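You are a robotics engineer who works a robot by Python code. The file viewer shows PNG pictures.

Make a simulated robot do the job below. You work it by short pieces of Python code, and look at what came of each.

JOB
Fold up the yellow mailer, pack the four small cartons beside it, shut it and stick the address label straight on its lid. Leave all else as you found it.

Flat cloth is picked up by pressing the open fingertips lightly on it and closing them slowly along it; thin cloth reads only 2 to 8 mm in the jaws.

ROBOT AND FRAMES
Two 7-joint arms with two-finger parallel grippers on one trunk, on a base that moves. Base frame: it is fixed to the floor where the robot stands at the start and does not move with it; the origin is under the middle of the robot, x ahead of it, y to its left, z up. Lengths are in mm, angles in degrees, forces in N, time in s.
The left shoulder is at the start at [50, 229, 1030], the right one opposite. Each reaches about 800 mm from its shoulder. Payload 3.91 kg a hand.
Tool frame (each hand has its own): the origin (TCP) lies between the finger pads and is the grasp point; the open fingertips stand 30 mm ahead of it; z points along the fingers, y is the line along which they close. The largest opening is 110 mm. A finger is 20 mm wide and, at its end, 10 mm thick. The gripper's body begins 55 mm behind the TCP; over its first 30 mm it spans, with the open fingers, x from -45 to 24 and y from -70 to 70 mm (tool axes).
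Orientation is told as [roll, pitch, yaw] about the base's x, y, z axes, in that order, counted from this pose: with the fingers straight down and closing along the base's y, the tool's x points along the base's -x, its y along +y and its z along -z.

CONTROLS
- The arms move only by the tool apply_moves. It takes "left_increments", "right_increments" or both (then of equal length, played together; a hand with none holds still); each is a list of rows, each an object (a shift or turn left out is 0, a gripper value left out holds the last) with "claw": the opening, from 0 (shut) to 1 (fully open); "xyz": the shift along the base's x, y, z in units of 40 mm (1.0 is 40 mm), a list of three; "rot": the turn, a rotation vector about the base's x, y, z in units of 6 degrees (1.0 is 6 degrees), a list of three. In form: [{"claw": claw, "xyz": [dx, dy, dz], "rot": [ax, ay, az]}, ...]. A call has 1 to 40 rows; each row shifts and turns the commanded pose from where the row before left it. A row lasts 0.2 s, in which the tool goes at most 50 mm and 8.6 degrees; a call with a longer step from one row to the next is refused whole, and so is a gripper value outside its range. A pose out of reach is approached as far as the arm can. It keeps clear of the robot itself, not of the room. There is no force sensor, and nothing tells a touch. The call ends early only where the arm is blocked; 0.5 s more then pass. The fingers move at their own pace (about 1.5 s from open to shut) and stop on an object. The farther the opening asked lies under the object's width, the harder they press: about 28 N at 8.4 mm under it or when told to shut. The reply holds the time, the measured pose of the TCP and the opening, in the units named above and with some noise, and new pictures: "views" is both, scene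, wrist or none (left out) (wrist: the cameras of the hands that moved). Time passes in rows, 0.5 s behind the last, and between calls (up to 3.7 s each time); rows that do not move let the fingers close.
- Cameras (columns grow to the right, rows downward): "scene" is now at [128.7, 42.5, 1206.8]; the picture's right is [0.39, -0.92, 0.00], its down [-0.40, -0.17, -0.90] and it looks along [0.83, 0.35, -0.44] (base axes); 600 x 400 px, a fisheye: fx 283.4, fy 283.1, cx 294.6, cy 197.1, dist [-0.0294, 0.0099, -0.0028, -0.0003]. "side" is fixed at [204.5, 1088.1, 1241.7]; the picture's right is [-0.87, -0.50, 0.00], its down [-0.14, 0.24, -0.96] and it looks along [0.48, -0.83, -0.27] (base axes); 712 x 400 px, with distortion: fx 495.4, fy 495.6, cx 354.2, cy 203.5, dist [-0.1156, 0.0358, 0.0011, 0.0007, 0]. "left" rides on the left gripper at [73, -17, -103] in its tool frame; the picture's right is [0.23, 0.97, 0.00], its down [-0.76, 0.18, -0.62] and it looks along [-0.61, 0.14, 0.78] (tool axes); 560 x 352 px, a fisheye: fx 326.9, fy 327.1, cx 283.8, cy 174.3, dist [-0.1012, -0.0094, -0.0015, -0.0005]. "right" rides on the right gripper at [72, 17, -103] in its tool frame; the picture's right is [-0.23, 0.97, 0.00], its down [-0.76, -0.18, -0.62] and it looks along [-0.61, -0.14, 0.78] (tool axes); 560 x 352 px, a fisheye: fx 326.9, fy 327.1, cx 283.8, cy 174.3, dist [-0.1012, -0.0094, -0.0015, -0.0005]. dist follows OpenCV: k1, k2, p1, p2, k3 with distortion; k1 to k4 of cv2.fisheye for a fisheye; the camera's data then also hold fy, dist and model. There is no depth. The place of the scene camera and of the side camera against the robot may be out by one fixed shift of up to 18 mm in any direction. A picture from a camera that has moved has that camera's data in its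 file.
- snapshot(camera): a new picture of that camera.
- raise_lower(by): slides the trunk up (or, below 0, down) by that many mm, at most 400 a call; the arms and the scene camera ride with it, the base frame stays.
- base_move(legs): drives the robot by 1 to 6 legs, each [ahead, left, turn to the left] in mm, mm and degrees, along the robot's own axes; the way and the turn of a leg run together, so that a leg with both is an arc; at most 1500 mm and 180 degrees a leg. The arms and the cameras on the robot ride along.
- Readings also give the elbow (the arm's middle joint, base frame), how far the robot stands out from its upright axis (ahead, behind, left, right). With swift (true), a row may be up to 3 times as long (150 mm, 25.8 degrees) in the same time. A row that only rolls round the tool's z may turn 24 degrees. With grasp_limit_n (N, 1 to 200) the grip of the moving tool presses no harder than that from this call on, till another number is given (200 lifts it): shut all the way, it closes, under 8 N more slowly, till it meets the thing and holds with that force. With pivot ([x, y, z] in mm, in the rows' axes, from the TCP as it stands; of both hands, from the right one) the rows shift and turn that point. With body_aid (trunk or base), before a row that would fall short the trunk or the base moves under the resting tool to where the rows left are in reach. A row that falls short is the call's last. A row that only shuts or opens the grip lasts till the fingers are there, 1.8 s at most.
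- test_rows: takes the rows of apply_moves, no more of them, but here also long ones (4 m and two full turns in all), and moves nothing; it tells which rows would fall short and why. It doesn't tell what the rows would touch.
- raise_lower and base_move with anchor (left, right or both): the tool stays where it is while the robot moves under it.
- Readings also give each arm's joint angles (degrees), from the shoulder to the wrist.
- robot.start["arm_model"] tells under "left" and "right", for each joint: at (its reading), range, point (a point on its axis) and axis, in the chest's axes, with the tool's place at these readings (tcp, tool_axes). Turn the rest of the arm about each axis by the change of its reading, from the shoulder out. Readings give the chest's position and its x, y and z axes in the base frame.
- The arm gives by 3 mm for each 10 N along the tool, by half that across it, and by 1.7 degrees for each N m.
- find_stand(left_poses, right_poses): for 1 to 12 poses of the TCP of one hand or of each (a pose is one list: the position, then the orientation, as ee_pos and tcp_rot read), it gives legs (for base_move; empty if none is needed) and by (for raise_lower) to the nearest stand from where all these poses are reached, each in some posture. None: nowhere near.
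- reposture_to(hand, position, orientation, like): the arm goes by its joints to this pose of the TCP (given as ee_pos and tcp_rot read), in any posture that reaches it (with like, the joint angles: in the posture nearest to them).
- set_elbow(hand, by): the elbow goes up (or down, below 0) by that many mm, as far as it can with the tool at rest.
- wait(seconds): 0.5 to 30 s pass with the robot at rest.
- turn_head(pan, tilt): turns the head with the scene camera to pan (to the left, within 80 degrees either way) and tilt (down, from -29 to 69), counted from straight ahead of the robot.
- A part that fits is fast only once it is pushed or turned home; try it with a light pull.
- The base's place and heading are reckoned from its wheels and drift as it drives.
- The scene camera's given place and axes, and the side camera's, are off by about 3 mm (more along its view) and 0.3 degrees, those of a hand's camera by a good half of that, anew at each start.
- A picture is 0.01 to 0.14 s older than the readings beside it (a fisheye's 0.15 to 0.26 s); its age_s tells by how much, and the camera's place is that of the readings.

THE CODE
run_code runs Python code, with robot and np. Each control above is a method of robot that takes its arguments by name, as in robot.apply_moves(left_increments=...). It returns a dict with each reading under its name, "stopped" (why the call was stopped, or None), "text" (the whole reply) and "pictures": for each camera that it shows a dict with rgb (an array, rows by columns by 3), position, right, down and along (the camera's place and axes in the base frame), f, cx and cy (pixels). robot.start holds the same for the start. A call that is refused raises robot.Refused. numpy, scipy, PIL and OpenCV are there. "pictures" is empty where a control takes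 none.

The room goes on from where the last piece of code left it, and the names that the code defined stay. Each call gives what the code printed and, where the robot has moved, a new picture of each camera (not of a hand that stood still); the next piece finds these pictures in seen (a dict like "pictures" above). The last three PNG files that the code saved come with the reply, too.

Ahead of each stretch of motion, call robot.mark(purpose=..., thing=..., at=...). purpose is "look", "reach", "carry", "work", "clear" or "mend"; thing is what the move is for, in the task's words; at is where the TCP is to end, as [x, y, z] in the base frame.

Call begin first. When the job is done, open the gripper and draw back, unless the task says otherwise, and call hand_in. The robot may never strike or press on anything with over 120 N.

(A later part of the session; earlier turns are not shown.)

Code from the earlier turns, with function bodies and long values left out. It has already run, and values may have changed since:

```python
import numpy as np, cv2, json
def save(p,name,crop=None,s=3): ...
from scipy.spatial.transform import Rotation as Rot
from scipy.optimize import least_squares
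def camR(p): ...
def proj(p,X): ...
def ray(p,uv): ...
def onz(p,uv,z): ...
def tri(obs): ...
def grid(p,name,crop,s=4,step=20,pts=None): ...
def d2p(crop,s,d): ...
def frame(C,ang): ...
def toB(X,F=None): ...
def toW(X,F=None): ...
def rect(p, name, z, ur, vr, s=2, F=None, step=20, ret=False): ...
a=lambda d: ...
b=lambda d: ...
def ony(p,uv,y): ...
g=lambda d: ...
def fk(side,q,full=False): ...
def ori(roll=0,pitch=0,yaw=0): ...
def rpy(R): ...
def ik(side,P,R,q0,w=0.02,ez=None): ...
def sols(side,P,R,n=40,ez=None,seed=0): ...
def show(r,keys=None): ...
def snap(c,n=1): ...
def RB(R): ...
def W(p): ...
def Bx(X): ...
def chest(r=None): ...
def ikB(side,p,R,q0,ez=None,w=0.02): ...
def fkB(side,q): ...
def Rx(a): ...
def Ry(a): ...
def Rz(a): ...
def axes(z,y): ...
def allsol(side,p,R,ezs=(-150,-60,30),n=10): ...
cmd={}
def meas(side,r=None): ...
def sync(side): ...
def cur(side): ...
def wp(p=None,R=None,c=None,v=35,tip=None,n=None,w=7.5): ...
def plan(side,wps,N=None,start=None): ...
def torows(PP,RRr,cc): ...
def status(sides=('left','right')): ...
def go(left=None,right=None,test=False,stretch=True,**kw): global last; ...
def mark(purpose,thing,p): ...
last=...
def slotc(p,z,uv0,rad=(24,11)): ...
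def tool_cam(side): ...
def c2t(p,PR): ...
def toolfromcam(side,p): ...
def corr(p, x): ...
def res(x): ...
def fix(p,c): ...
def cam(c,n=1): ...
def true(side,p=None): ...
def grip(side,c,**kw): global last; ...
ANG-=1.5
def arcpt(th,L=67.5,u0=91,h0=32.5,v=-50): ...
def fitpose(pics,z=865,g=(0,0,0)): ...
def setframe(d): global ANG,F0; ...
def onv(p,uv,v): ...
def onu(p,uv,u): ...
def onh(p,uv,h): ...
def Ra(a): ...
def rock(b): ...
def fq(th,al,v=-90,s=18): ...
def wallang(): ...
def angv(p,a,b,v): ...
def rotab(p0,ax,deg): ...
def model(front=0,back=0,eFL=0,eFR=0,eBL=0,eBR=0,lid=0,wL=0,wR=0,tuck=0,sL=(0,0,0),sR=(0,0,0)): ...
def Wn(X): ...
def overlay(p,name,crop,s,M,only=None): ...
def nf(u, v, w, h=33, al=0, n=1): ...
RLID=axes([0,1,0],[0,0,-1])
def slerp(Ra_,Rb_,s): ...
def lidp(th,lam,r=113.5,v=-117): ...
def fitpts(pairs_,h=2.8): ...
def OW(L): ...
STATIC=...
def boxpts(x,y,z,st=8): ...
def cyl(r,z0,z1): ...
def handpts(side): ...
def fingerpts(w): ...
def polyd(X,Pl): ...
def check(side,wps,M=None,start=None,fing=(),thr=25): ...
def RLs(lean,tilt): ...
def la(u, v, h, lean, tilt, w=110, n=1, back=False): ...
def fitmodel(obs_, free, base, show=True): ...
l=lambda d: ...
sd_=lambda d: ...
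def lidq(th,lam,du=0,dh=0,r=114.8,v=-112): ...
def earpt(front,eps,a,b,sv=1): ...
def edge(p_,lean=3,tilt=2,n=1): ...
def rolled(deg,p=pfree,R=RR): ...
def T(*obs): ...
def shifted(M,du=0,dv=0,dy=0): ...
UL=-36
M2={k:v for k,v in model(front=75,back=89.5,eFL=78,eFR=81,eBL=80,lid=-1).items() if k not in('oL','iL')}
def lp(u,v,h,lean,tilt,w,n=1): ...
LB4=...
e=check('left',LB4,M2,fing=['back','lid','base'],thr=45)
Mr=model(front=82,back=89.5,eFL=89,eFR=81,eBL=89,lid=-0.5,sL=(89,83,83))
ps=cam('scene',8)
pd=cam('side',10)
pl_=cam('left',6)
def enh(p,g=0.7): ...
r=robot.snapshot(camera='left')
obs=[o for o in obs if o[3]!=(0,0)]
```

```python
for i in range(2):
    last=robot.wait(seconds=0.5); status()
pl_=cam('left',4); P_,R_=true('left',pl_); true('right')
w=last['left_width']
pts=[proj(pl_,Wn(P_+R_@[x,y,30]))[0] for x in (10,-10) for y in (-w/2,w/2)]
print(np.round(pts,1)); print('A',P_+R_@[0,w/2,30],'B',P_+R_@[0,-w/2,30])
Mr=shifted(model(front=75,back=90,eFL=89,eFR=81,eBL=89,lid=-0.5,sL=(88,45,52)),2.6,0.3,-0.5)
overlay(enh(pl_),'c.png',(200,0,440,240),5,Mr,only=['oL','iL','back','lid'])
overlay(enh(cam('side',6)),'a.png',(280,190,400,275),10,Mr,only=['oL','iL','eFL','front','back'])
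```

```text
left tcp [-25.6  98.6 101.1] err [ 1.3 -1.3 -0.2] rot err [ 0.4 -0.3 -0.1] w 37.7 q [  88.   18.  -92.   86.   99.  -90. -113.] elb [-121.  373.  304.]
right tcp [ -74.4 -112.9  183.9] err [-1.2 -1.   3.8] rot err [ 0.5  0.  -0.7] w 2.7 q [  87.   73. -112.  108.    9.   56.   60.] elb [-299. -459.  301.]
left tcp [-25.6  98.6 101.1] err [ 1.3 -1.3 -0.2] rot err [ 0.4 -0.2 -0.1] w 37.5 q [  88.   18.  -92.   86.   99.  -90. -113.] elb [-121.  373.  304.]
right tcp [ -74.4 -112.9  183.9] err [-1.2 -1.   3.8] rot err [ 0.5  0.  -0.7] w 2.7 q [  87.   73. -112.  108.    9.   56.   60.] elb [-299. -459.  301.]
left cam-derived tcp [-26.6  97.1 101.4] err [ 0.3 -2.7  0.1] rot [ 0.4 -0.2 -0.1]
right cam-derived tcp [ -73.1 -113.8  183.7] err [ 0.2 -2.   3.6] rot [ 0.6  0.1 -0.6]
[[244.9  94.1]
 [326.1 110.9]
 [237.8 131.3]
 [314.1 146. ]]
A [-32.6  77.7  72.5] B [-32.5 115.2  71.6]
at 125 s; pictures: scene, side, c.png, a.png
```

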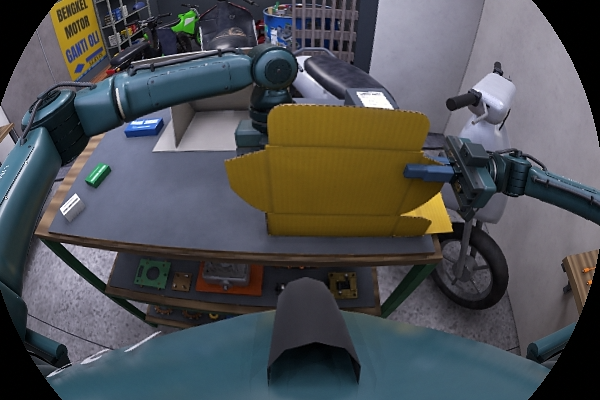

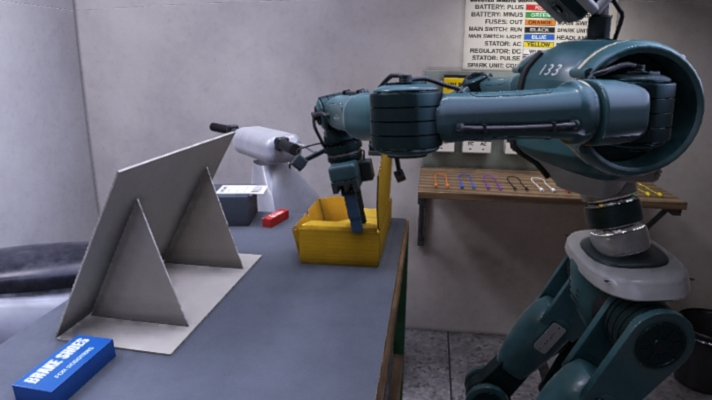

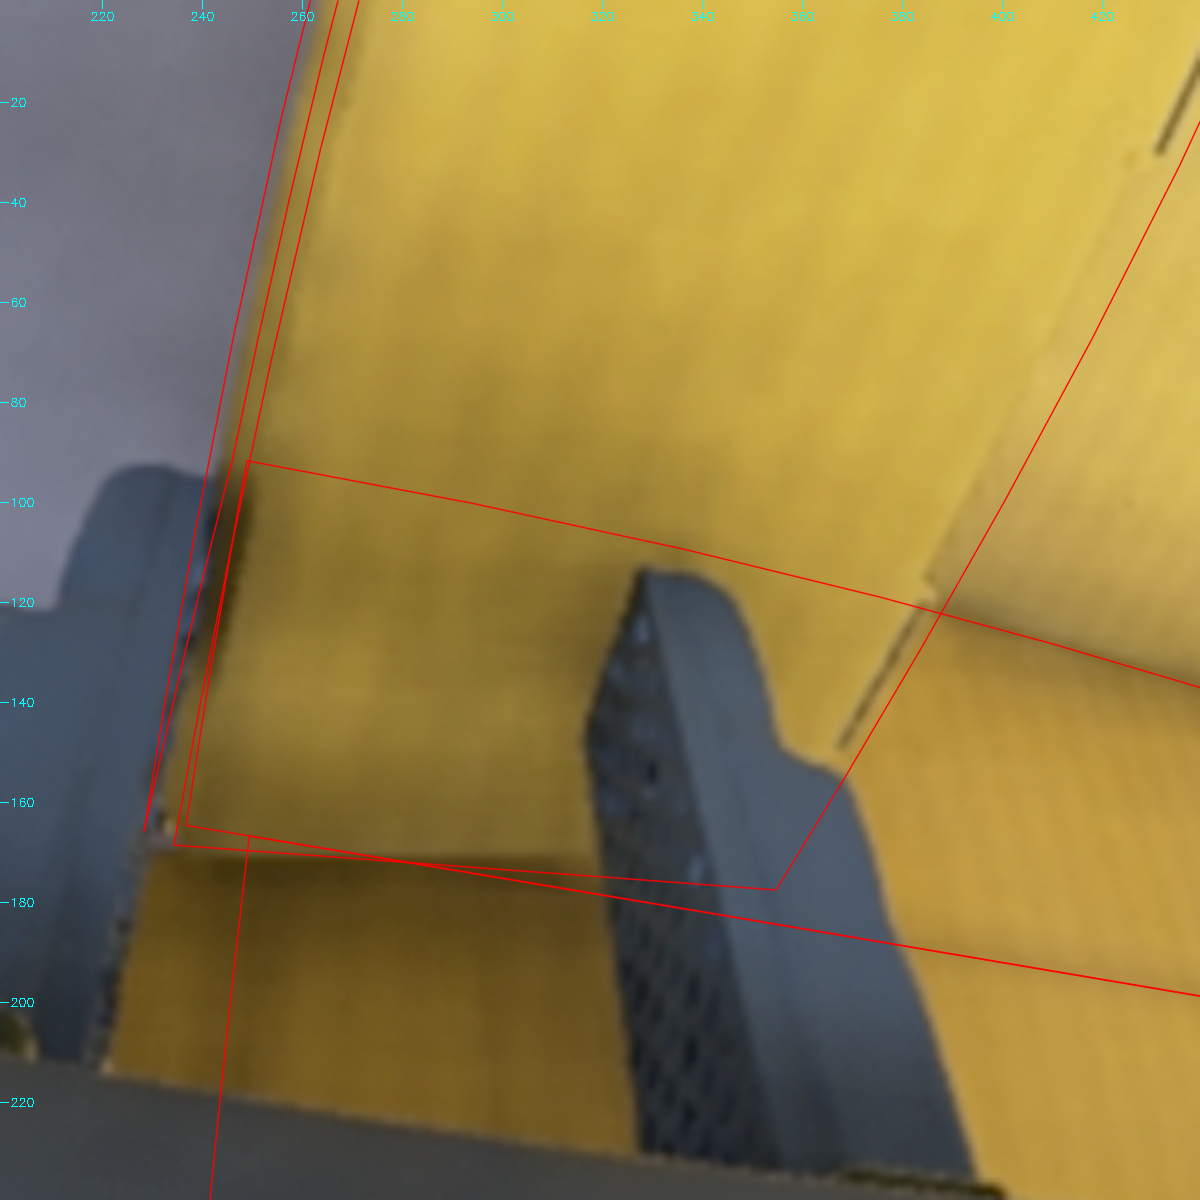

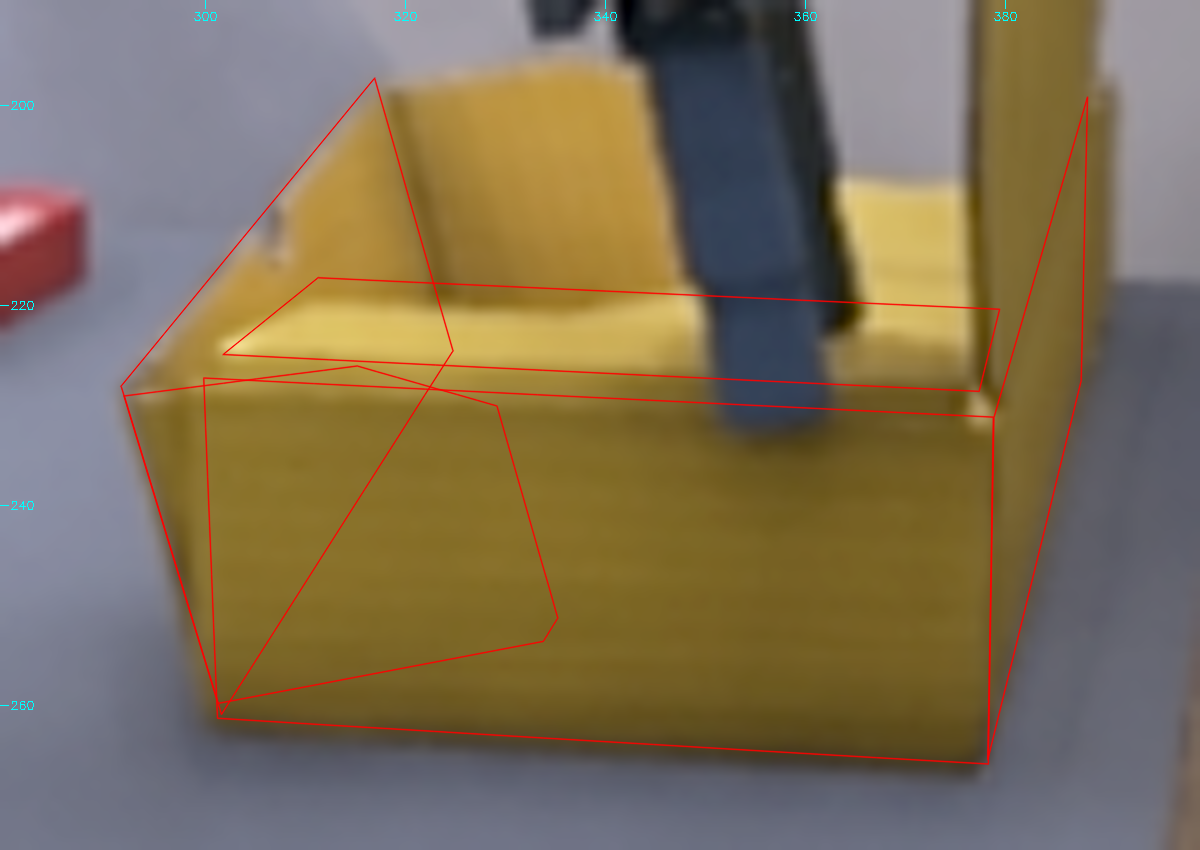

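```python
setframe([2.6,0.3,-0.5]); cmd['left'][2]=37.5
def torows(PP,RRr,cc):
    rows=[]; sent=cc[0]; n=len(PP)
    for i in range(1,n):
        row=dict(xyz=[float(x) for x in (PP[i]-PP[i-1])/40],rot=[float(x) for x in np.degrees(Rot.from_matrix(RRr[i]@RRr[i-1].T).as_rotvec())/6])
        c=cc[i]
        if np.all(np.abs(cc[i:]-cc[-1])<3.2): c=cc[-1]          # no steps under 3 mm: they go by way of a wider opening
        if abs(c-sent)>=3.2 or (c==cc[-1] and abs(c-sent)>1e-6 and i==n-1): row['claw']=float(np.clip(c/110,0,1)); sent=c
        rows.append(row)
    return rows
def RD(phi,lean,tilt): return Rz(-phi)@RLs(lean,tilt)
def dg(A,phi,lean,tilt,w,n=1): return wp(A,RD(phi,lean,tilt),c=w,tip=[-10,w/2,30],n=n)
def dg2(A,B,n=1,lean=0):
    A=np.array(A,float); B=np.array(B,float)
    s=least_squares(lambda x:RD(x[0],lean,x[1])@[10,-x[2],0]-(B-A),[35,10,50]); print(A,B,'phi,tilt,w',np.round(s.x,1))
    return dg(A,s.x[0],lean,s.x[1],s.x[2],n)
p,R=cur('left'); print('A corner now (cmd)',p+R@[-10,37.5/2,30])
LC=[dg([-38,77,76],3,11,9,43,2),dg([-8,76,77.5],17,6,14,52,3),dg2([24,76,77.5],[66,123.5,61],3),dg2([24,76,77.5],[80,125,58],2),dg2([24,76,77.5],[91,121.5,57],1.5),dg2([24,76,77.5],[86,117,57],1.5),dg2([24,76,77.5],[72.5,118,57],3)]
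M3=model(front=75,back=90,eFL=89,eFR=81,eBL=89,lid=-1,sL=(89,45,48))
e=check('left',LC,M3,fing=['oL','front','eFL','back','lid'],thr=60)
PP,RRr,cc=plan('left',LC)
for P_,R_,c in zip(PP,RRr,cc):
    f=lambda t:np.round(Bx(P_+R_@np.array(t,float)),1)
    print(round(c,1),'A',f([-10,c/2,30]),'Bnear',f([-10,-c/2,30]),'Bfar',f([10,-c/2,30]))
LD=[dg2([25,76,66],[72,117.5,50],2),dg2([30,80,49],[72,117.5,42],2),dg2([38,89,36],[72,117.5,36],2),dg2([52,108,25],[72,117.5,25],2)]
go(left=LC+LD,test=True);
```

```text
A corner now (cmd) [-46.1  79.6  74.5]
[24.  76.  77.5] [ 66.  123.5  61. ] phi,tilt,w [32.4 14.8 64.7]
[24.  76.  77.5] [ 80. 125.  58.] phi,tilt,w [41.1 14.8 76.3]
[24.  76.  77.5] [ 91.  121.5  57. ] phi,tilt,w [48.7 14.3 82.9]
[24.  76.  77.5] [ 86. 117.  57.] phi,tilt,w [48.8 15.6 76.5]
[24.  76.  77.5] [ 72.5 118.   57. ] phi,tilt,w [40.1 17.9 66.6]
left 16 rows {'signboard': (36.6, 10), 'f:front': (0.1, 14), 'f:back': (28.0, 0), 'f:eFL': (0.2, 15), 'lid': (12.8, 0), 'f:lid': (27.7, 0), 'wL': (12.6, 0), 'tuck': (21.1, 0), 'f:oL': (1.9, 0), 'hmin': (126.6, 16), 'f:hmin': (53.9, 16)}
37.5 A [-46.1  79.6  74.5] Bnear [-46.3 117.1  73.4] Bfar [-26.7 117.1  69.3]
40.2 A [-43.2  78.4  75. ] Bnear [-42.9 118.4  71.3] Bfar [-23.3 117.9  67.3]
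43.0 A [-38.  77.  76.] Bnear [-37.1 119.5  69.4] Bfar [-17.5 118.5  65.6]
46.0 A [-30.5  77.   76.4] Bnear [-25.8 121.9  67.9] Bfar [ -6.3 119.3  64.6]
49.0 A [-19.4  76.4  77. ] Bnear [-10.5 123.5  66.5] Bfar [  8.8 119.2  63.8]
52.0 A [-8.  76.  77.5] Bnear [  5.5 124.6  65. ] Bfar [ 24.5 118.8  62.9]
56.2 A [ 4.2 75.9 77.6] Bnear [ 23.8 126.7  63.6] Bfar [ 42.3 119.2  62.2]
60.5 A [16.8 75.9 77.6] Bnear [ 43.1 128.1  62.3] Bfar [ 60.9 119.   61.6]
64.7 A [24.  76.  77.5] Bnear [ 57.6 128.9  61. ] Bfar [ 74.4 118.1  61. ]
70.5 A [24.6 76.1 77.5] Bnear [ 65.4 130.7  59.5] Bfar [ 81.4 118.7  59.5]
76.3 A [24.  76.  77.5] Bnear [ 72.5 131.6  58. ] Bfar [ 87.5 118.4  58. ]
80.7 A [24.9 75.7 77.5] Bnear [ 81.3 129.8  57.3] Bfar [ 95.1 115.4  57.3]
80.8 A [24.2 75.9 77.5] Bnear [ 82.9 127.4  57. ] Bfar [ 96.1 112.4  57. ]
76.5 A [24.  76.  77.5] Bnear [ 79.4 124.5  57. ] Bfar [ 92.6 109.5  57. ]
73.2 A [24.7 75.5 77.5] Bnear [ 75.1 124.3  56.9] Bfar [ 89. 110.  57.]
69.9 A [24.6 75.5 77.5] Bnear [ 70.2 124.3  56.9] Bfar [ 84.8 110.6  57. ]
66.6 A [24.  76.  77.5] Bnear [ 64.9 124.4  57. ] Bfar [ 80.1 111.6  57. ]
[25. 76. 66.] [ 72.  117.5  50. ] phi,tilt,w [39.4 14.5 63.9]
[30. 80. 49.] [ 72.  117.5  42. ] phi,tilt,w [38.   7.2 55.9]
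[38. 89. 36.] [ 72.  117.5  36. ] phi,tilt,w [37.  -0.  43.2]
[ 52. 108.  25.] [ 72.  117.5  25. ] phi,tilt,w [37.7 -0.  19.8]
24 rows; left hand would fall short: row 11 (row 11: joint 7 at its end (1 is at the shoulder); short by 5.0 mm and 5.0 degrees; another posture of the arm reaches the last pose; with body_aid the robot looks for a place from which the rows are in reach)
at 125 s; pictures: scene, side
```

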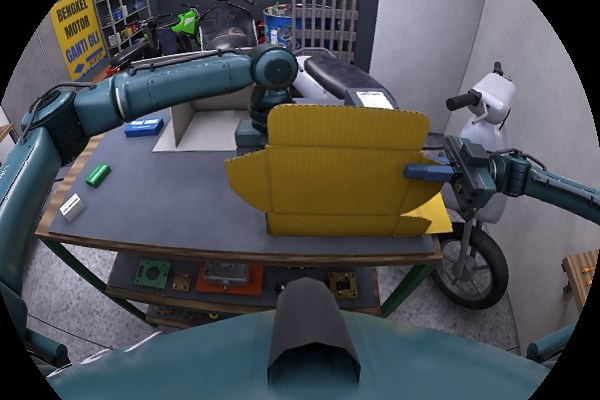

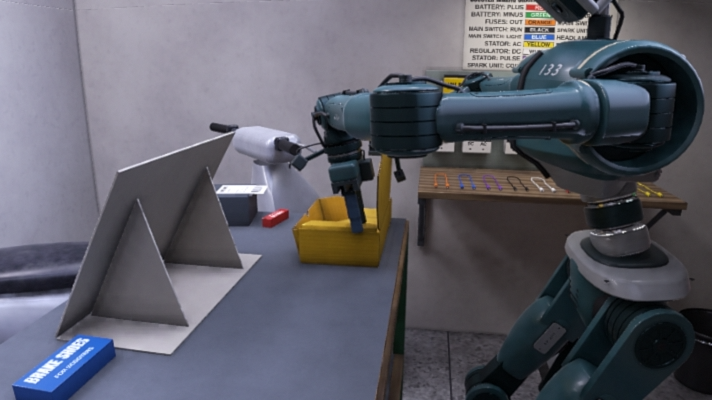

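```python
A0=[40,76,77.5]; ln=-5
LC=[dg([-36,77,78.5],3,10,9,43,2),dg([-3,76,78],13,3,14,50,3),dg2(A0,[66,121.5,61],3,ln),dg2(A0,[80,123,58],1.5,ln),dg2(A0,[91,121,57],1.5,ln),dg2(A0,[86,116.5,57],1.5,ln),dg2(A0,[72,116.5,57],3,ln)]
e=check('left',LC,M3,fing=['oL','front','eFL','back','lid'],thr=60)
PP,RRr,cc=plan('left',LC)
for P_,R_,c in zip(PP,RRr,cc):
    f=lambda t:np.round(Bx(P_+R_@np.array(t,float)),1)
    print(round(c,1),'A',f([-10,c/2,30]),'Bnear',f([-10,-c/2,30]),'Bfar',f([10,-c/2,30]))
LD=[dg2([40,76,66],[72,116.5,50],2,-3),dg2([42,80,49],[72,116.5,42],2),dg2([46,89,36],[71,117,36],2),dg2([52,108,25],[70,117.5,25],2)]
go(left=LC+LD,test=True);
print({k:np.round(Bx(v)) for k,v in STATIC.items() if k in('signboard','gusR')})
```

```text
[40.  76.  77.5] [ 66.  121.5  61. ] phi,tilt,w [17.1 18.8 54. ]
[40.  76.  77.5] [ 80. 123.  58.] phi,tilt,w [29.4 18.6 63.9]
[40.  76.  77.5] [ 91. 121.  57.] phi,tilt,w [38.6 17.8 70.3]
[40.  76.  77.5] [ 86.  116.5  57. ] phi,tilt,w [37.5 19.6 63.8]
[40.  76.  77.5] [ 72.  116.5  57. ] phi,tilt,w [25.1 23.1 54.6]
left 16 rows {'signboard': (27.0, 12), 'gusR': (57.8, 16), 'f:front': (1.1, 14), 'f:back': (28.0, 0), 'f:eFL': (0.2, 16), 'lid': (12.8, 0), 'f:lid': (27.7, 0), 'wL': (12.6, 0), 'tuck': (21.1, 0), 'f:oL': (1.5, 16), 'hmin': (115.9, 16), 'f:hmin': (52.2, 16)}
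37.5 A [-46.1  79.6  74.5] Bnear [-46.3 117.1  73.4] Bfar [-26.7 117.1  69.3]
40.2 A [-42.3  78.4  76.6] Bnear [-42.  118.4  73. ] Bfar [-22.3 117.9  69.2]
42.8 A [-36.4  77.1  78.4] Bnear [-35.4 119.4  72. ] Bfar [-15.7 118.4  68.5]
45.1 A [-28.3  76.9  78.6] Bnear [-24.7 121.1  70.4] Bfar [ -5.  119.   67.6]
47.4 A [-17.   76.4  78.4] Bnear [-10.5 122.3  68.3] Bfar [  9.1 119.   66.3]
49.6 A [-4.9 76.  78. ] Bnear [  4.9 123.2  66.2] Bfar [ 24.4 118.9  65.1]
51.1 A [ 9.1 76.1 77.9] Bnear [ 21.  123.9  64.3] Bfar [ 40.4 119.   64. ]
52.4 A [25.  76.5 77.7] Bnear [ 38.8 124.7  62.4] Bfar [ 58.1 119.3  63. ]
53.7 A [37.8 76.3 77.5] Bnear [ 53.7 124.7  60.6] Bfar [ 72.8 118.9  62.1]
58.8 A [40.7 76.  77.4] Bnear [ 64.  126.6  58.6] Bfar [ 82.3 118.8  60.3]
64.7 A [40.2 75.9 77.5] Bnear [ 72.9 127.8  57. ] Bfar [ 90.1 117.7  58.7]
68.9 A [40.9 75.6 77.5] Bnear [ 81.3 127.1  56.3] Bfar [ 97.3 115.3  58.1]
67.6 A [40.3 76.  77.5] Bnear [ 81.3 125.2  56.1] Bfar [ 97.  112.9  57.8]
63.6 A [40.1 75.9 77.5] Bnear [ 77.7 122.5  56.1] Bfar [ 93.6 110.5  57.9]
60.6 A [40.9 75.4 77.5] Bnear [ 73.4 121.8  56. ] Bfar [ 90.1 110.9  57.8]
57.6 A [40.8 75.4 77.5] Bnear [ 68.5 121.2  56.1] Bfar [ 85.9 111.5  57.8]
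54.6 A [40.  76.  77.5] Bnear [ 63.  120.7  56.1] Bfar [ 81.  112.3  57.9]
[40. 76. 66.] [ 72.  116.5  50. ] phi,tilt,w [26.2 18.2 53.1]
[42. 80. 49.] [ 72.  116.5  42. ] phi,tilt,w [27.2  8.6 46.7]
[46. 89. 36.] [ 71. 117.  36.] phi,tilt,w [26.3 -0.  36.2]
[ 52. 108.  25.] [ 70.  117.5  25. ] phi,tilt,w [32.7 -0.  17.7]
24 rows; every row is in reach
{'signboard': array([[206.,  99., 246.],
       [209., 460., 246.],
       [355., 451.,   2.],
       [352.,  90.,   2.]]), 'gusR': array([[177., 171.,   4.],
       [233., 169., 193.],
       [352., 170.,   4.]])}
at 125 s; pictures: scene, side
```

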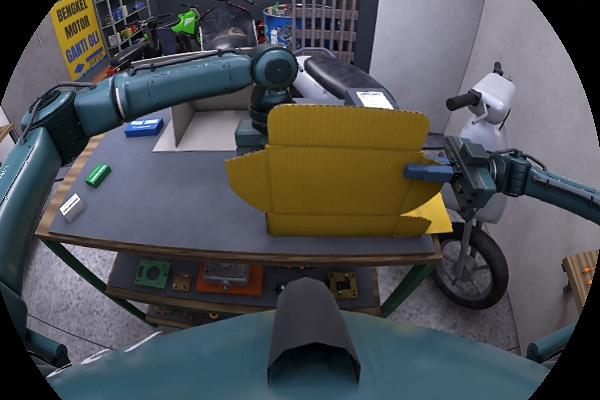

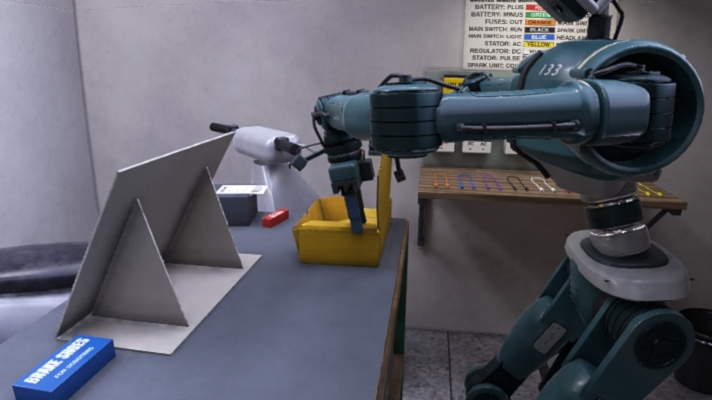

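```python
A0=[39,77,77.5]; ln=-7
LC=[dg([-36,78,78.5],3,10,9,43,2),dg([-3,77,78],13,2,13,50,3),dg2(A0,[66,122.5,62],3,ln),dg2(A0,[80,124,60],1.5,ln),dg2(A0,[91,122,59],1.5,ln),dg2(A0,[86.5,117.5,59],1.5,ln),dg2(A0,[72,116.8,59],3,ln)]
e=check('left',LC,M3,fing=['oL','front','eFL','back','lid'],thr=60)
mark('mend','far wall of the yellow mailer',Bx(e[0]))
go(left=LC); status(['right'])
ps=cam('scene',3); pd=cam('side',6); pl_=cam('left',3); true('left',pl_)
Mr=model(front=87,back=90,eFL=89,eFR=81,eBL=89,lid=-0.5,sL=(89,45,45))
overlay(enh(pd),'a.png',(270,170,400,275),9,Mr,only=['oL','iL','eFL','front','back'])
overlay(pl_,'c.png',(0,0,560,352),2,Mr,only=['oL','iL','eFL','front','base','back'])
```

```text
[39.  77.  77.5] [ 66.  122.5  62. ] phi,tilt,w [17.6 18.1 54.2]
[39.  77.  77.5] [ 80. 124.  60.] phi,tilt,w [29.8 17.1 64. ]
[39.  77.  77.5] [ 91. 122.  59.] phi,tilt,w [38.8 16.4 70.5]
[39.  77.  77.5] [ 86.5 117.5  59. ] phi,tilt,w [38.1 18.  64.3]
[39.  77.  77.5] [ 72.  116.8  59. ] phi,tilt,w [25.8 21.6 54. ]
left 16 rows {'signboard': (29.8, 12), 'f:front': (1.1, 14), 'f:back': (28.0, 0), 'f:eFL': (0.2, 15), 'lid': (12.8, 0), 'f:lid': (27.7, 0), 'wL': (12.6, 0), 'tuck': (21.1, 0), 'f:oL': (1.8, 16), 'hmin': (118.6, 16), 'f:hmin': (54.1, 16)}
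t 129.0 16 rows
left tcp [ 61.9 103.4  95.3] err [ 0.1 -2.7 -1.2] rot err [-0.2  0.1  0.1] w 54.5 q [  73.   20.  -70.   73.   88.  -84. -160.] elb [-146.  382.  234.]
right tcp [ -74.2 -116.5  180.6] err [ 0.6 -3.7  0.5] rot err [ 0.7 -1.2 -1.7] w 5.7 q [  86.   73. -112.  108.    9.   55.   58.] elb [-302. -466.  304.]
left cam-derived tcp [ 63.5 102.6  96.4] err [ 1.8 -3.5 -0.2] rot [-0.2  0.1  0.1]
at 129 s; pictures: scene, right, left, side, a.png, c.png
```

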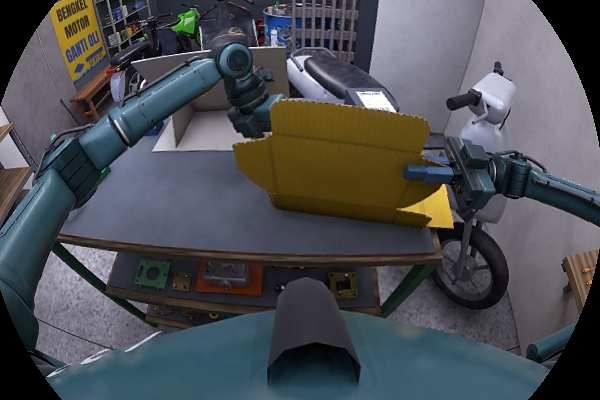

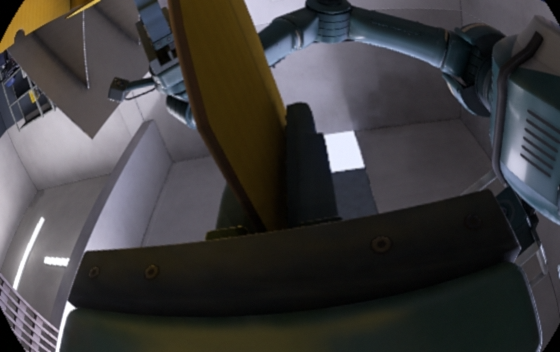

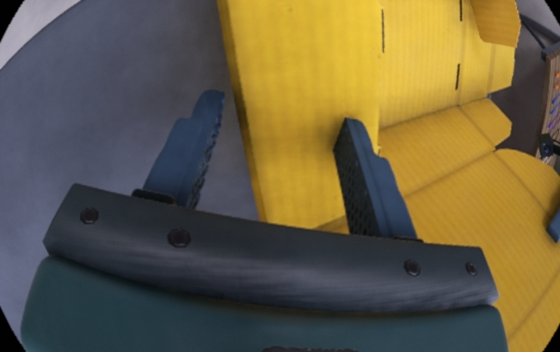

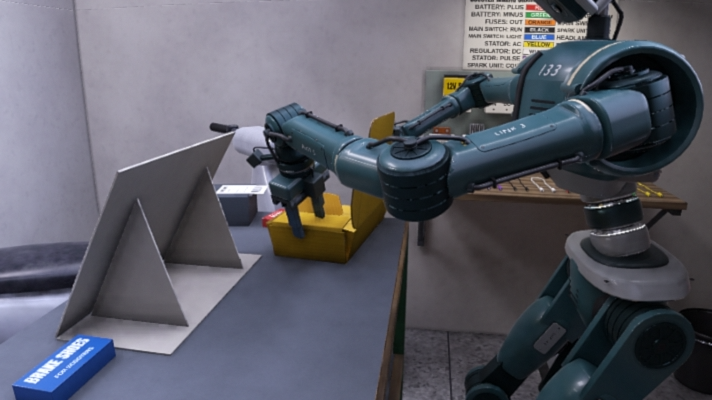

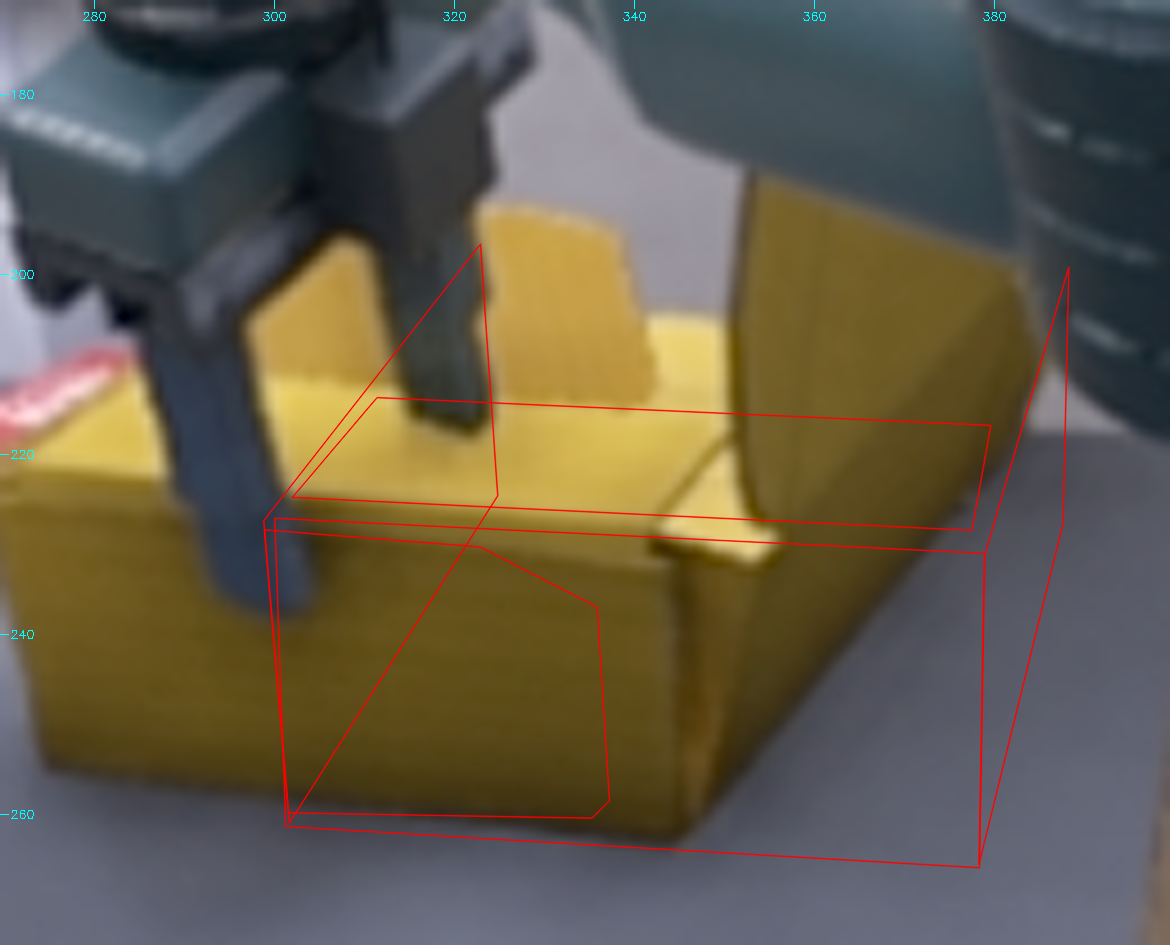

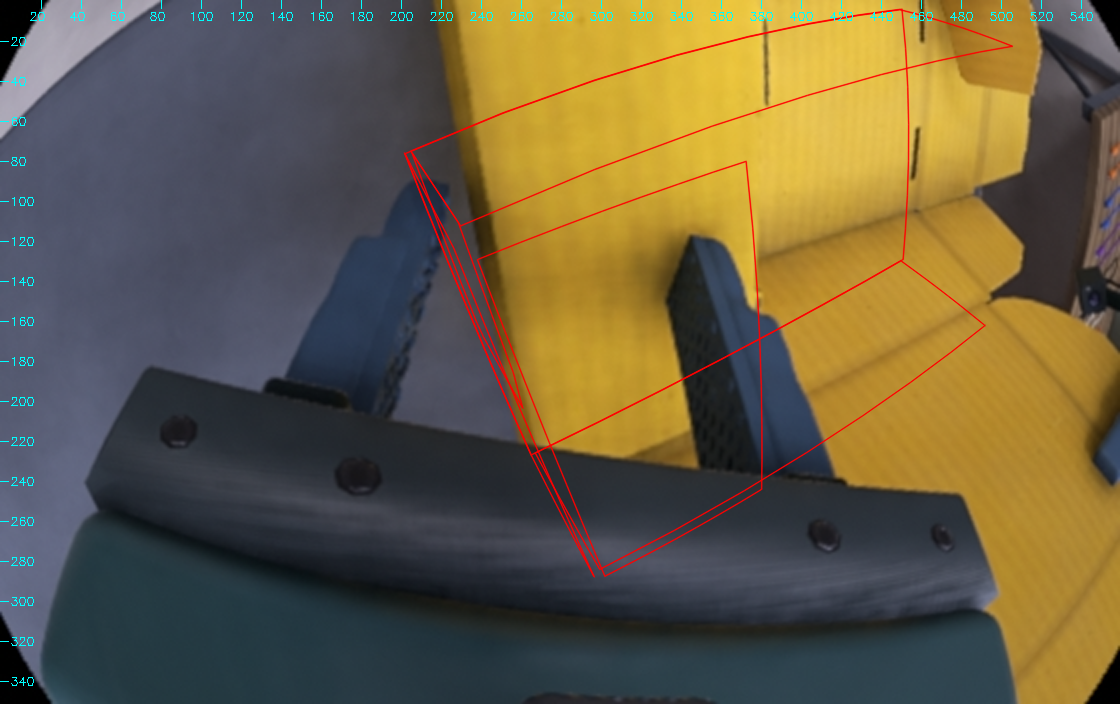

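```python
ps=cam('scene',6); pd=cam('side',8); pl_=cam('left',4); pr=cam('right',3)
grid(enh(pd),'a.png',(255,170,400,275),8,10); grid(enh(ps),'b.png',(220,90,470,245),5,10); grid(pl_,'c.png',(200,0,560,250),3,20)
```

```text
at 129 s; pictures: a.png, b.png, c.png
```

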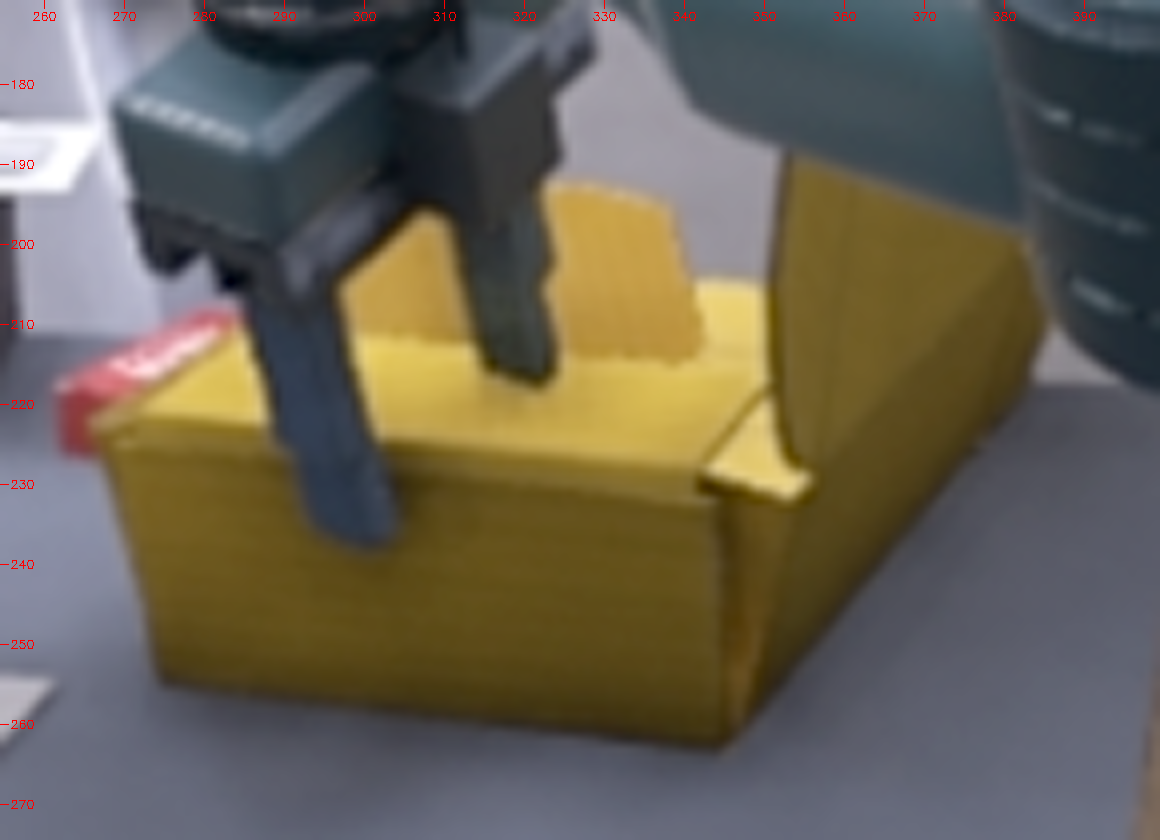

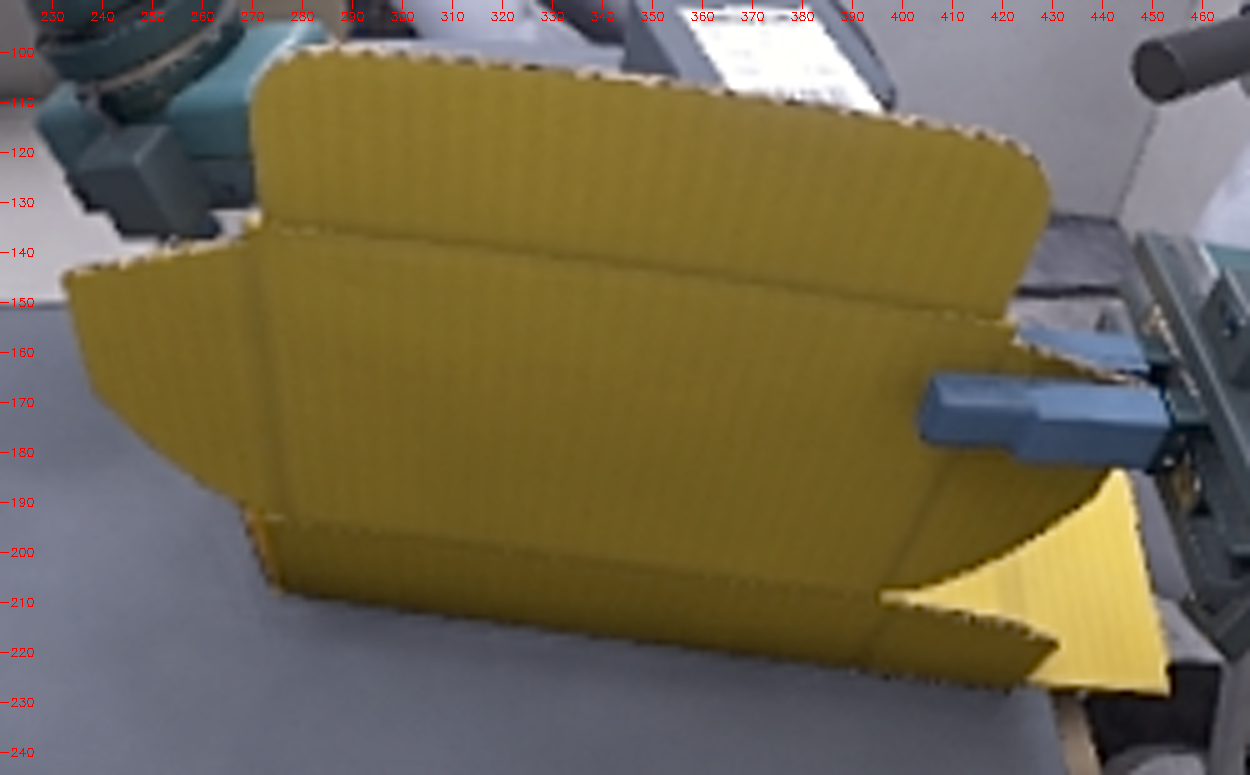

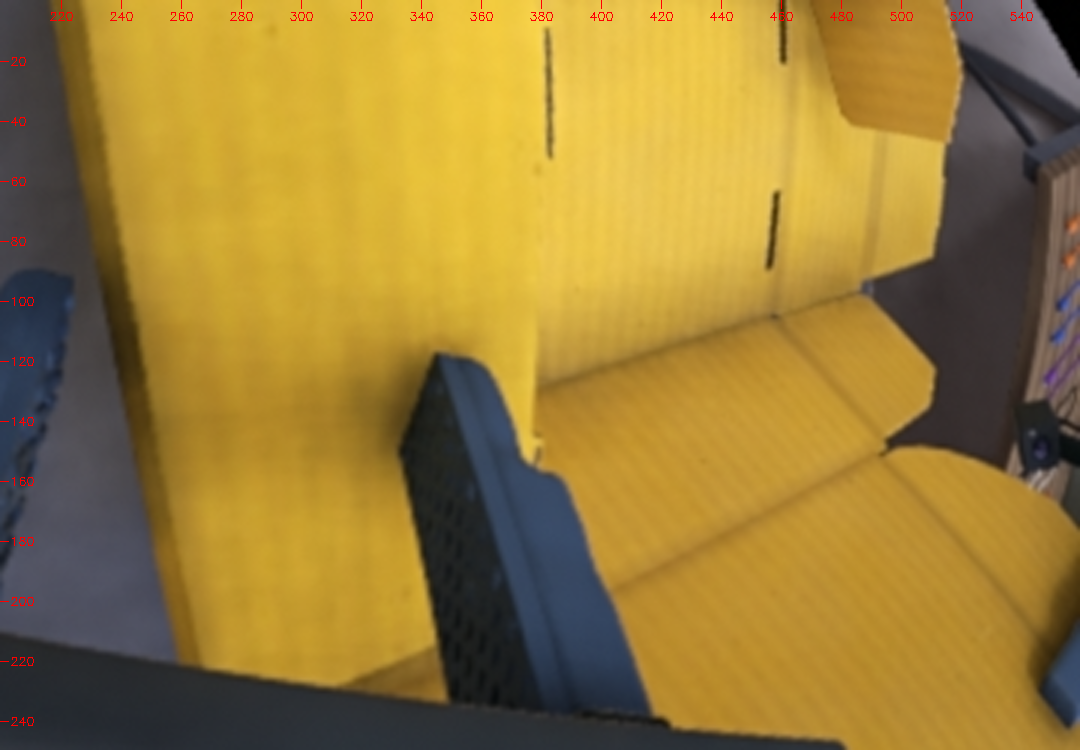

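```python
obs=[(pd,'oL',1,(274,254.8)),(pd,'oL',0,(344.8,263.3)),(pd,'oL',2,(269.5,225)),(pd,'oL',3,(343.8,232.3)),(pd,'back',2,(353.3,231.8)),(pd,'eFL',1,(265.8,222.5)),(pd,'iL',2,(286.5,211.2)),
(ps,'back',3,(275.8,208)),(ps,'back',2,(271.5,192.5)),(ps,'back',1,(395.5,209)),(ps,'lid',2,(269,133)),(ps,'lid',1,(423,153.8)),(ps,'iR',3,(453.5,228.3)),
(pl_,'base',0,(458.3,105)),(pl_,'back',1,(495,149.5)),(pl_,None,(-39.06,-108.96,3),(457.2,76.3)),(pl_,'iR',3,(511,85.3))]
f=fitmodel(obs,dict(du=40,dv=-10,dy=-9,sL0=90,sL2=45,front=76,back=80,lid=5),dict(sL=(90,45,45),eFL=89,eBL=89))
Mr=shifted(model(front=f['front'],back=f['back'],eFL=89,eFR=81,eBL=89,lid=f['lid'],sL=(f['sL0'],45,f['sL2'])),f['du'],f['dv'],f['dy'])
overlay(enh(pd),'a.png',(255,170,400,275),8,Mr); overlay(enh(ps),'b.png',(220,90,470,245),5,Mr);overlay(pl_,'c.png',(0,0,560,352),2,Mr)
```

```text
{'du': 46.4, 'dv': -15.8, 'dy': -8.1, 'sL0': 75.9, 'sL2': 57.1, 'front': 75.4, 'back': 75.9, 'lid': 6.3} res [ 0.4 -0.6  0.7 -0.7 -0.5 -0.5 -1.1 -0.4  0.8 -1.5  0.   0.1 -0.1  0.   0.1  0.2  0.6 -0.1  4.1  0.1 -1.1 -0.2  1.1 -0.3 -0.2  0.4 -3.4 -0.4 -1.1 -0.7 -0.9
  0.2 -1.9 -0.3]
at 129 s; pictures: a.png, b.png, c.png
```

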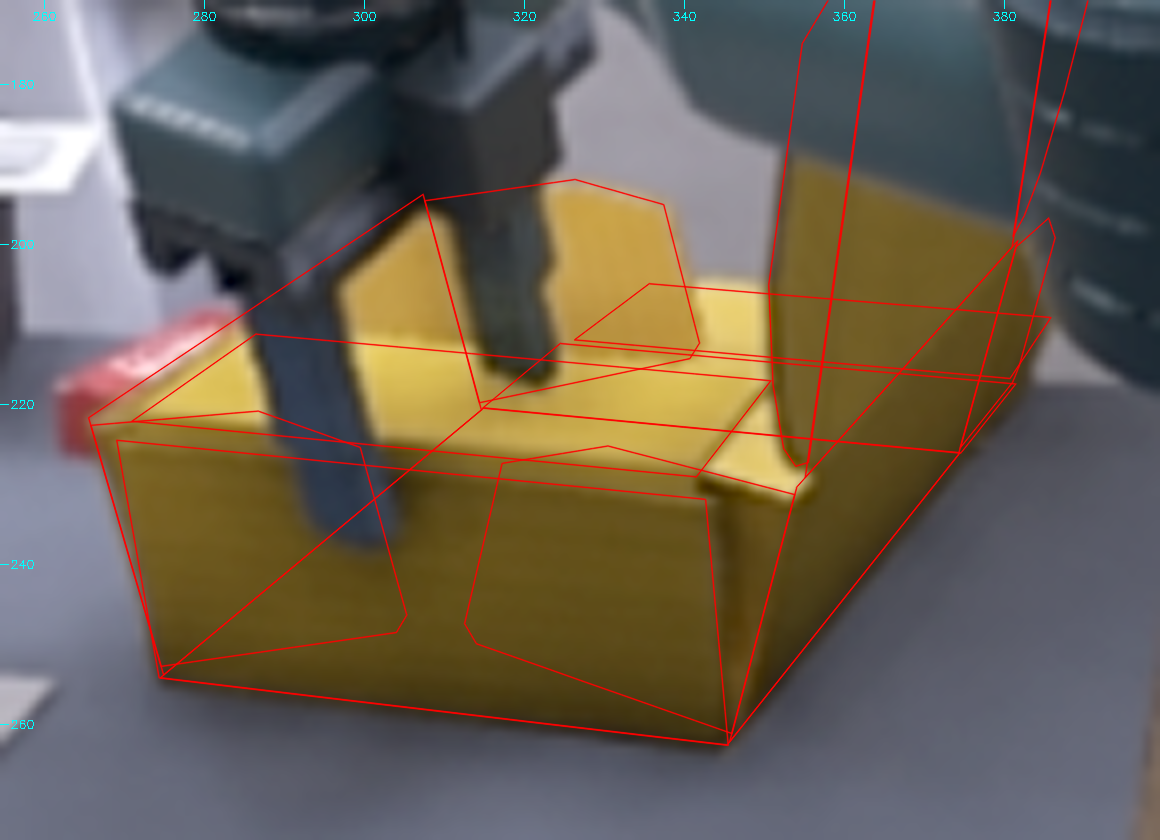

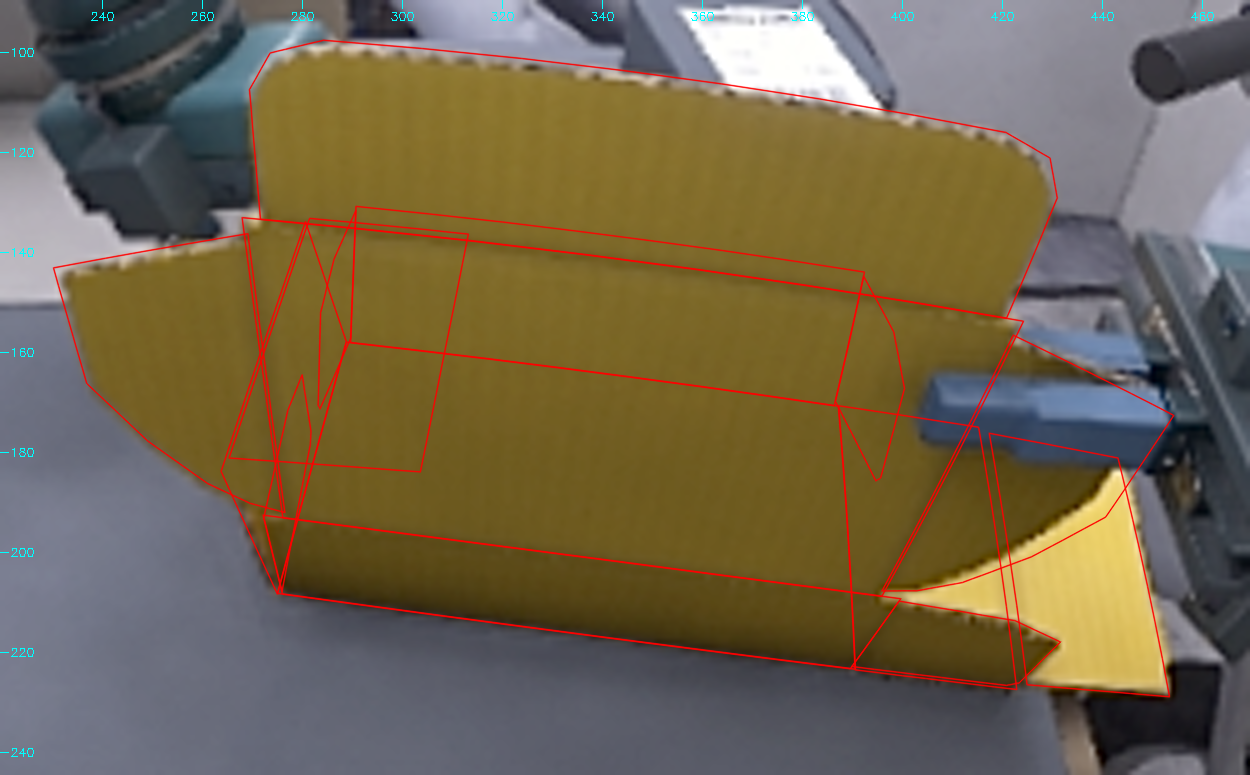

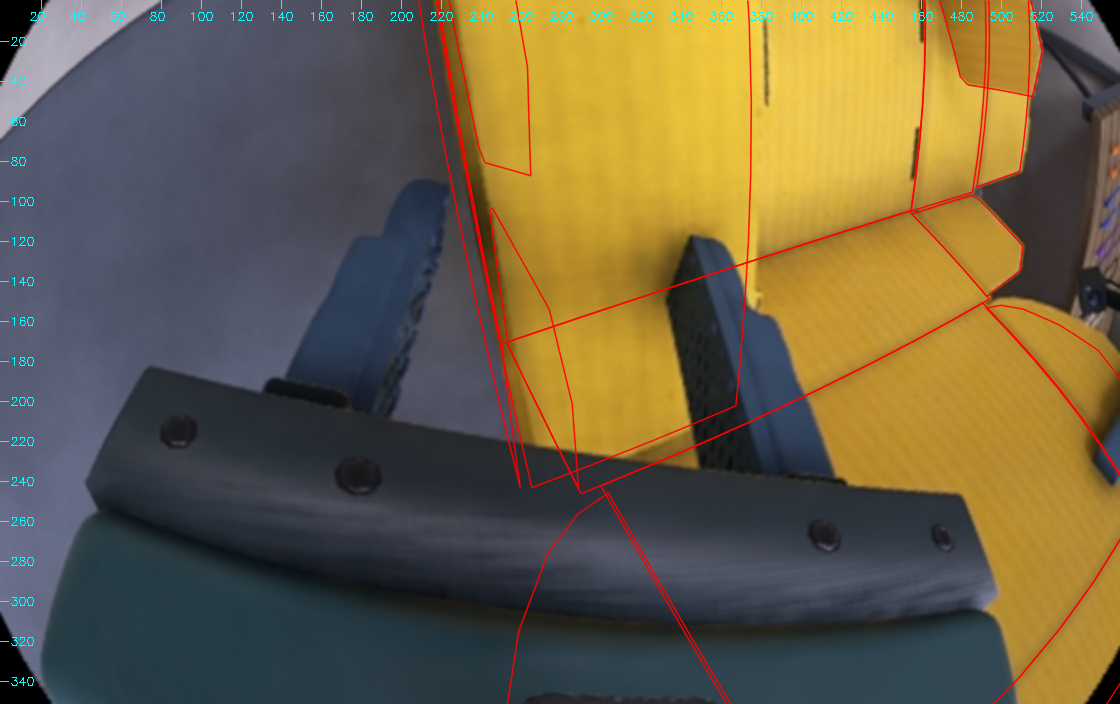

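```python
obs+=[(pl_,'eFR',3,(516,47)),(pl_,'eFR',4,(483,41.5)),(pd,'eFR',3,(337.8,195)),(pd,'eFR',4,(340.5,214.3)),(pd,'eFR',2,(326,192)),(pl_,'eBR',3,(511,122))]
obs=[o for o in obs if not (o[0] is pd and o[1]=='back')]
f=fitmodel(obs,dict(du=46,dv=-15,dy=-8,sL0=78,sL2=55,front=76,back=76,lid=5,eFR=81),dict(sL=(90,45,45),eFL=89,eBL=89))
X,r_=tri([(pl_,(516,47)),(pd,(337.8,195))]); print('ear tip top',Rz(-f['dy'])@(Bx(X)-[f['du'],f['dv'],0]),r_, model(front=f['front'],eFR=f['eFR'])['eFR'][3])
setframe([f['du'],f['dv'],f['dy']]); print(ANG)
status()
p,R=cur('left'); print('A',p+R@[-10,27,30],'B',p+R@[0,-27,30])
print({k:np.round(Bx(v)).tolist() for k,v in STATIC.items()})
print('red',np.round(Bx(OW([[187,-149,895],[165,-231,895],[209,-154,895],[184,-233,895]]))))
def RH(rho,pitch): return Ry(90-rho)@np.array(RLID) if pitch==0 else Ry(-rho)@Rx(-pitch)@Ry(90)@RLID
print(np.round(RH(14,22),2))
def earE(th,ear=81,a=61.5):
    s=62.3-(a-46)*13/24
    X=rotab([0,-112,2],[-1,0,0],ear)([[73.7+s,-112-a,2]]); return rotab([73.7,0,2],[0,-1,0],th)(X)[0]
def hold2(thF,thN,rho,pitch=22,dh=0,n=1,show=True):
    R=RH(rho,pitch); E=earE(thF,f['eFR'])+[0,0,dh]
    def g(w):
        N=E+R@[0,w+9,18]; return N[0]-(-73.7-0.8-(N[2]-2)/np.tan(np.radians(thN)))
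    from scipy.optimize import brentq
    w=brentq(g,40,140)
    if show: print('E',E,'N',E+R@[0,w+9,18],'w',round(w,1))
    return wp(E,R,c=min(w,110),tip=[10,-(min(w,110)/2+9),12],n=n)
for a in [(75.5,75,14),(80,80,12),(84,84,10),(88,88,8.5)]: hold2(*a)
```

```text
{'du': 46.4, 'dv': -15.8, 'dy': -8.0, 'sL0': 75.8, 'sL2': 57.1, 'front': 75.4, 'back': 75.8, 'lid': 6.6, 'eFR': 81.1} res [ 0.4 -0.6  0.8 -0.7 -0.4 -0.4 -1.  -0.4  0.1  0.2 -0.1  0.   0.2  0.3  0.6  0.1  4.2  0.1 -1.  -0.1  1.2 -0.3 -0.2  0.2 -3.4 -0.6 -1.  -0.7 -0.8  0.  -1.8
 -0.6 -0.5  0.3  0.1 -0.  -0.5  0.   1.3 -2.   0.2 -0.1 -0.3  0.1]
ear tip top [  19.2 -126.4   66.5] [0.08023283075930773, 0.08023283075914285] [  19.2 -122.8   67.4]
13.080243517244782
left tcp [ -1.3 120.2  95.3] err [ 0.5 -2.7 -1.2] rot err [-0.2  0.1  0.1] w 54.5 q [  73.   20.  -70.   73.   88.  -84. -160.] elb [-246.  368.  234.]
right tcp [-105.4 -116.5  180.6] err [ 1.1 -3.5  0.5] rot err [ 0.8 -1.1 -1.7] w 5.7 q [  86.   73. -112.  108.    9.   55.   58.] elb [-283. -494.  304.]
A [-20.2  90.9  77.5] B [  6.9 134.9  59. ]
{'signboard': [[142.0, 136.0, 246.0], [95.0, 493.0, 246.0], [240.0, 505.0, 2.0], [288.0, 148.0, 2.0]], 'gusR': [[103.0, 204.0, 4.0], [159.0, 209.0, 193.0], [277.0, 227.0, 4.0]], 'gusL': [[75.0, 416.0, 4.0], [131.0, 422.0, 193.0], [249.0, 439.0, 4.0]], 'label': [[187.0, -55.0, 75.0], [213.0, -132.0, 75.0], [322.0, -96.0, 75.0], [297.0, -21.0, 75.0]], 'dispF': [[214.0, -29.0, 72.0], [251.0, -140.0, 72.0], [251.0, -140.0, 1.0], [214.0, -29.0, 1.0]], 'dispL': [[214.0, -29.0, 72.0], [340.0, 12.0, 72.0], [340.0, 12.0, 1.0], [214.0, -29.0, 1.0]], 'bar': [[169.0, -232.0, 166.0], [379.0, -444.0, 166.0], [379.0, -444.0, 126.0], [169.0, -232.0, 126.0]]}
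red [[ 162.  -34.   21.]
 [ 155. -118.   21.]
 [ 185.  -35.   21.]
 [ 174. -117.   21.]]
[[ 0.2 -1.   0.1]
 [-0.4 -0.   0.9]
 [-0.9 -0.2 -0.4]]
E [  28.4 -121.5   69.4] N [ -83.2 -104.8   34.6] w 107.7
E [  23.2 -121.5   65.6] N [ -80.6 -104.8   36.7] w 98.6
E [  18.9 -121.5   62. ] N [ -78.3 -104.8   38. ] w 90.9
E [  14.9 -121.5   58. ] N [ -75.7 -104.8   37.6] w 83.6
at 129 s; pictures: none, as the robot has not moved
```

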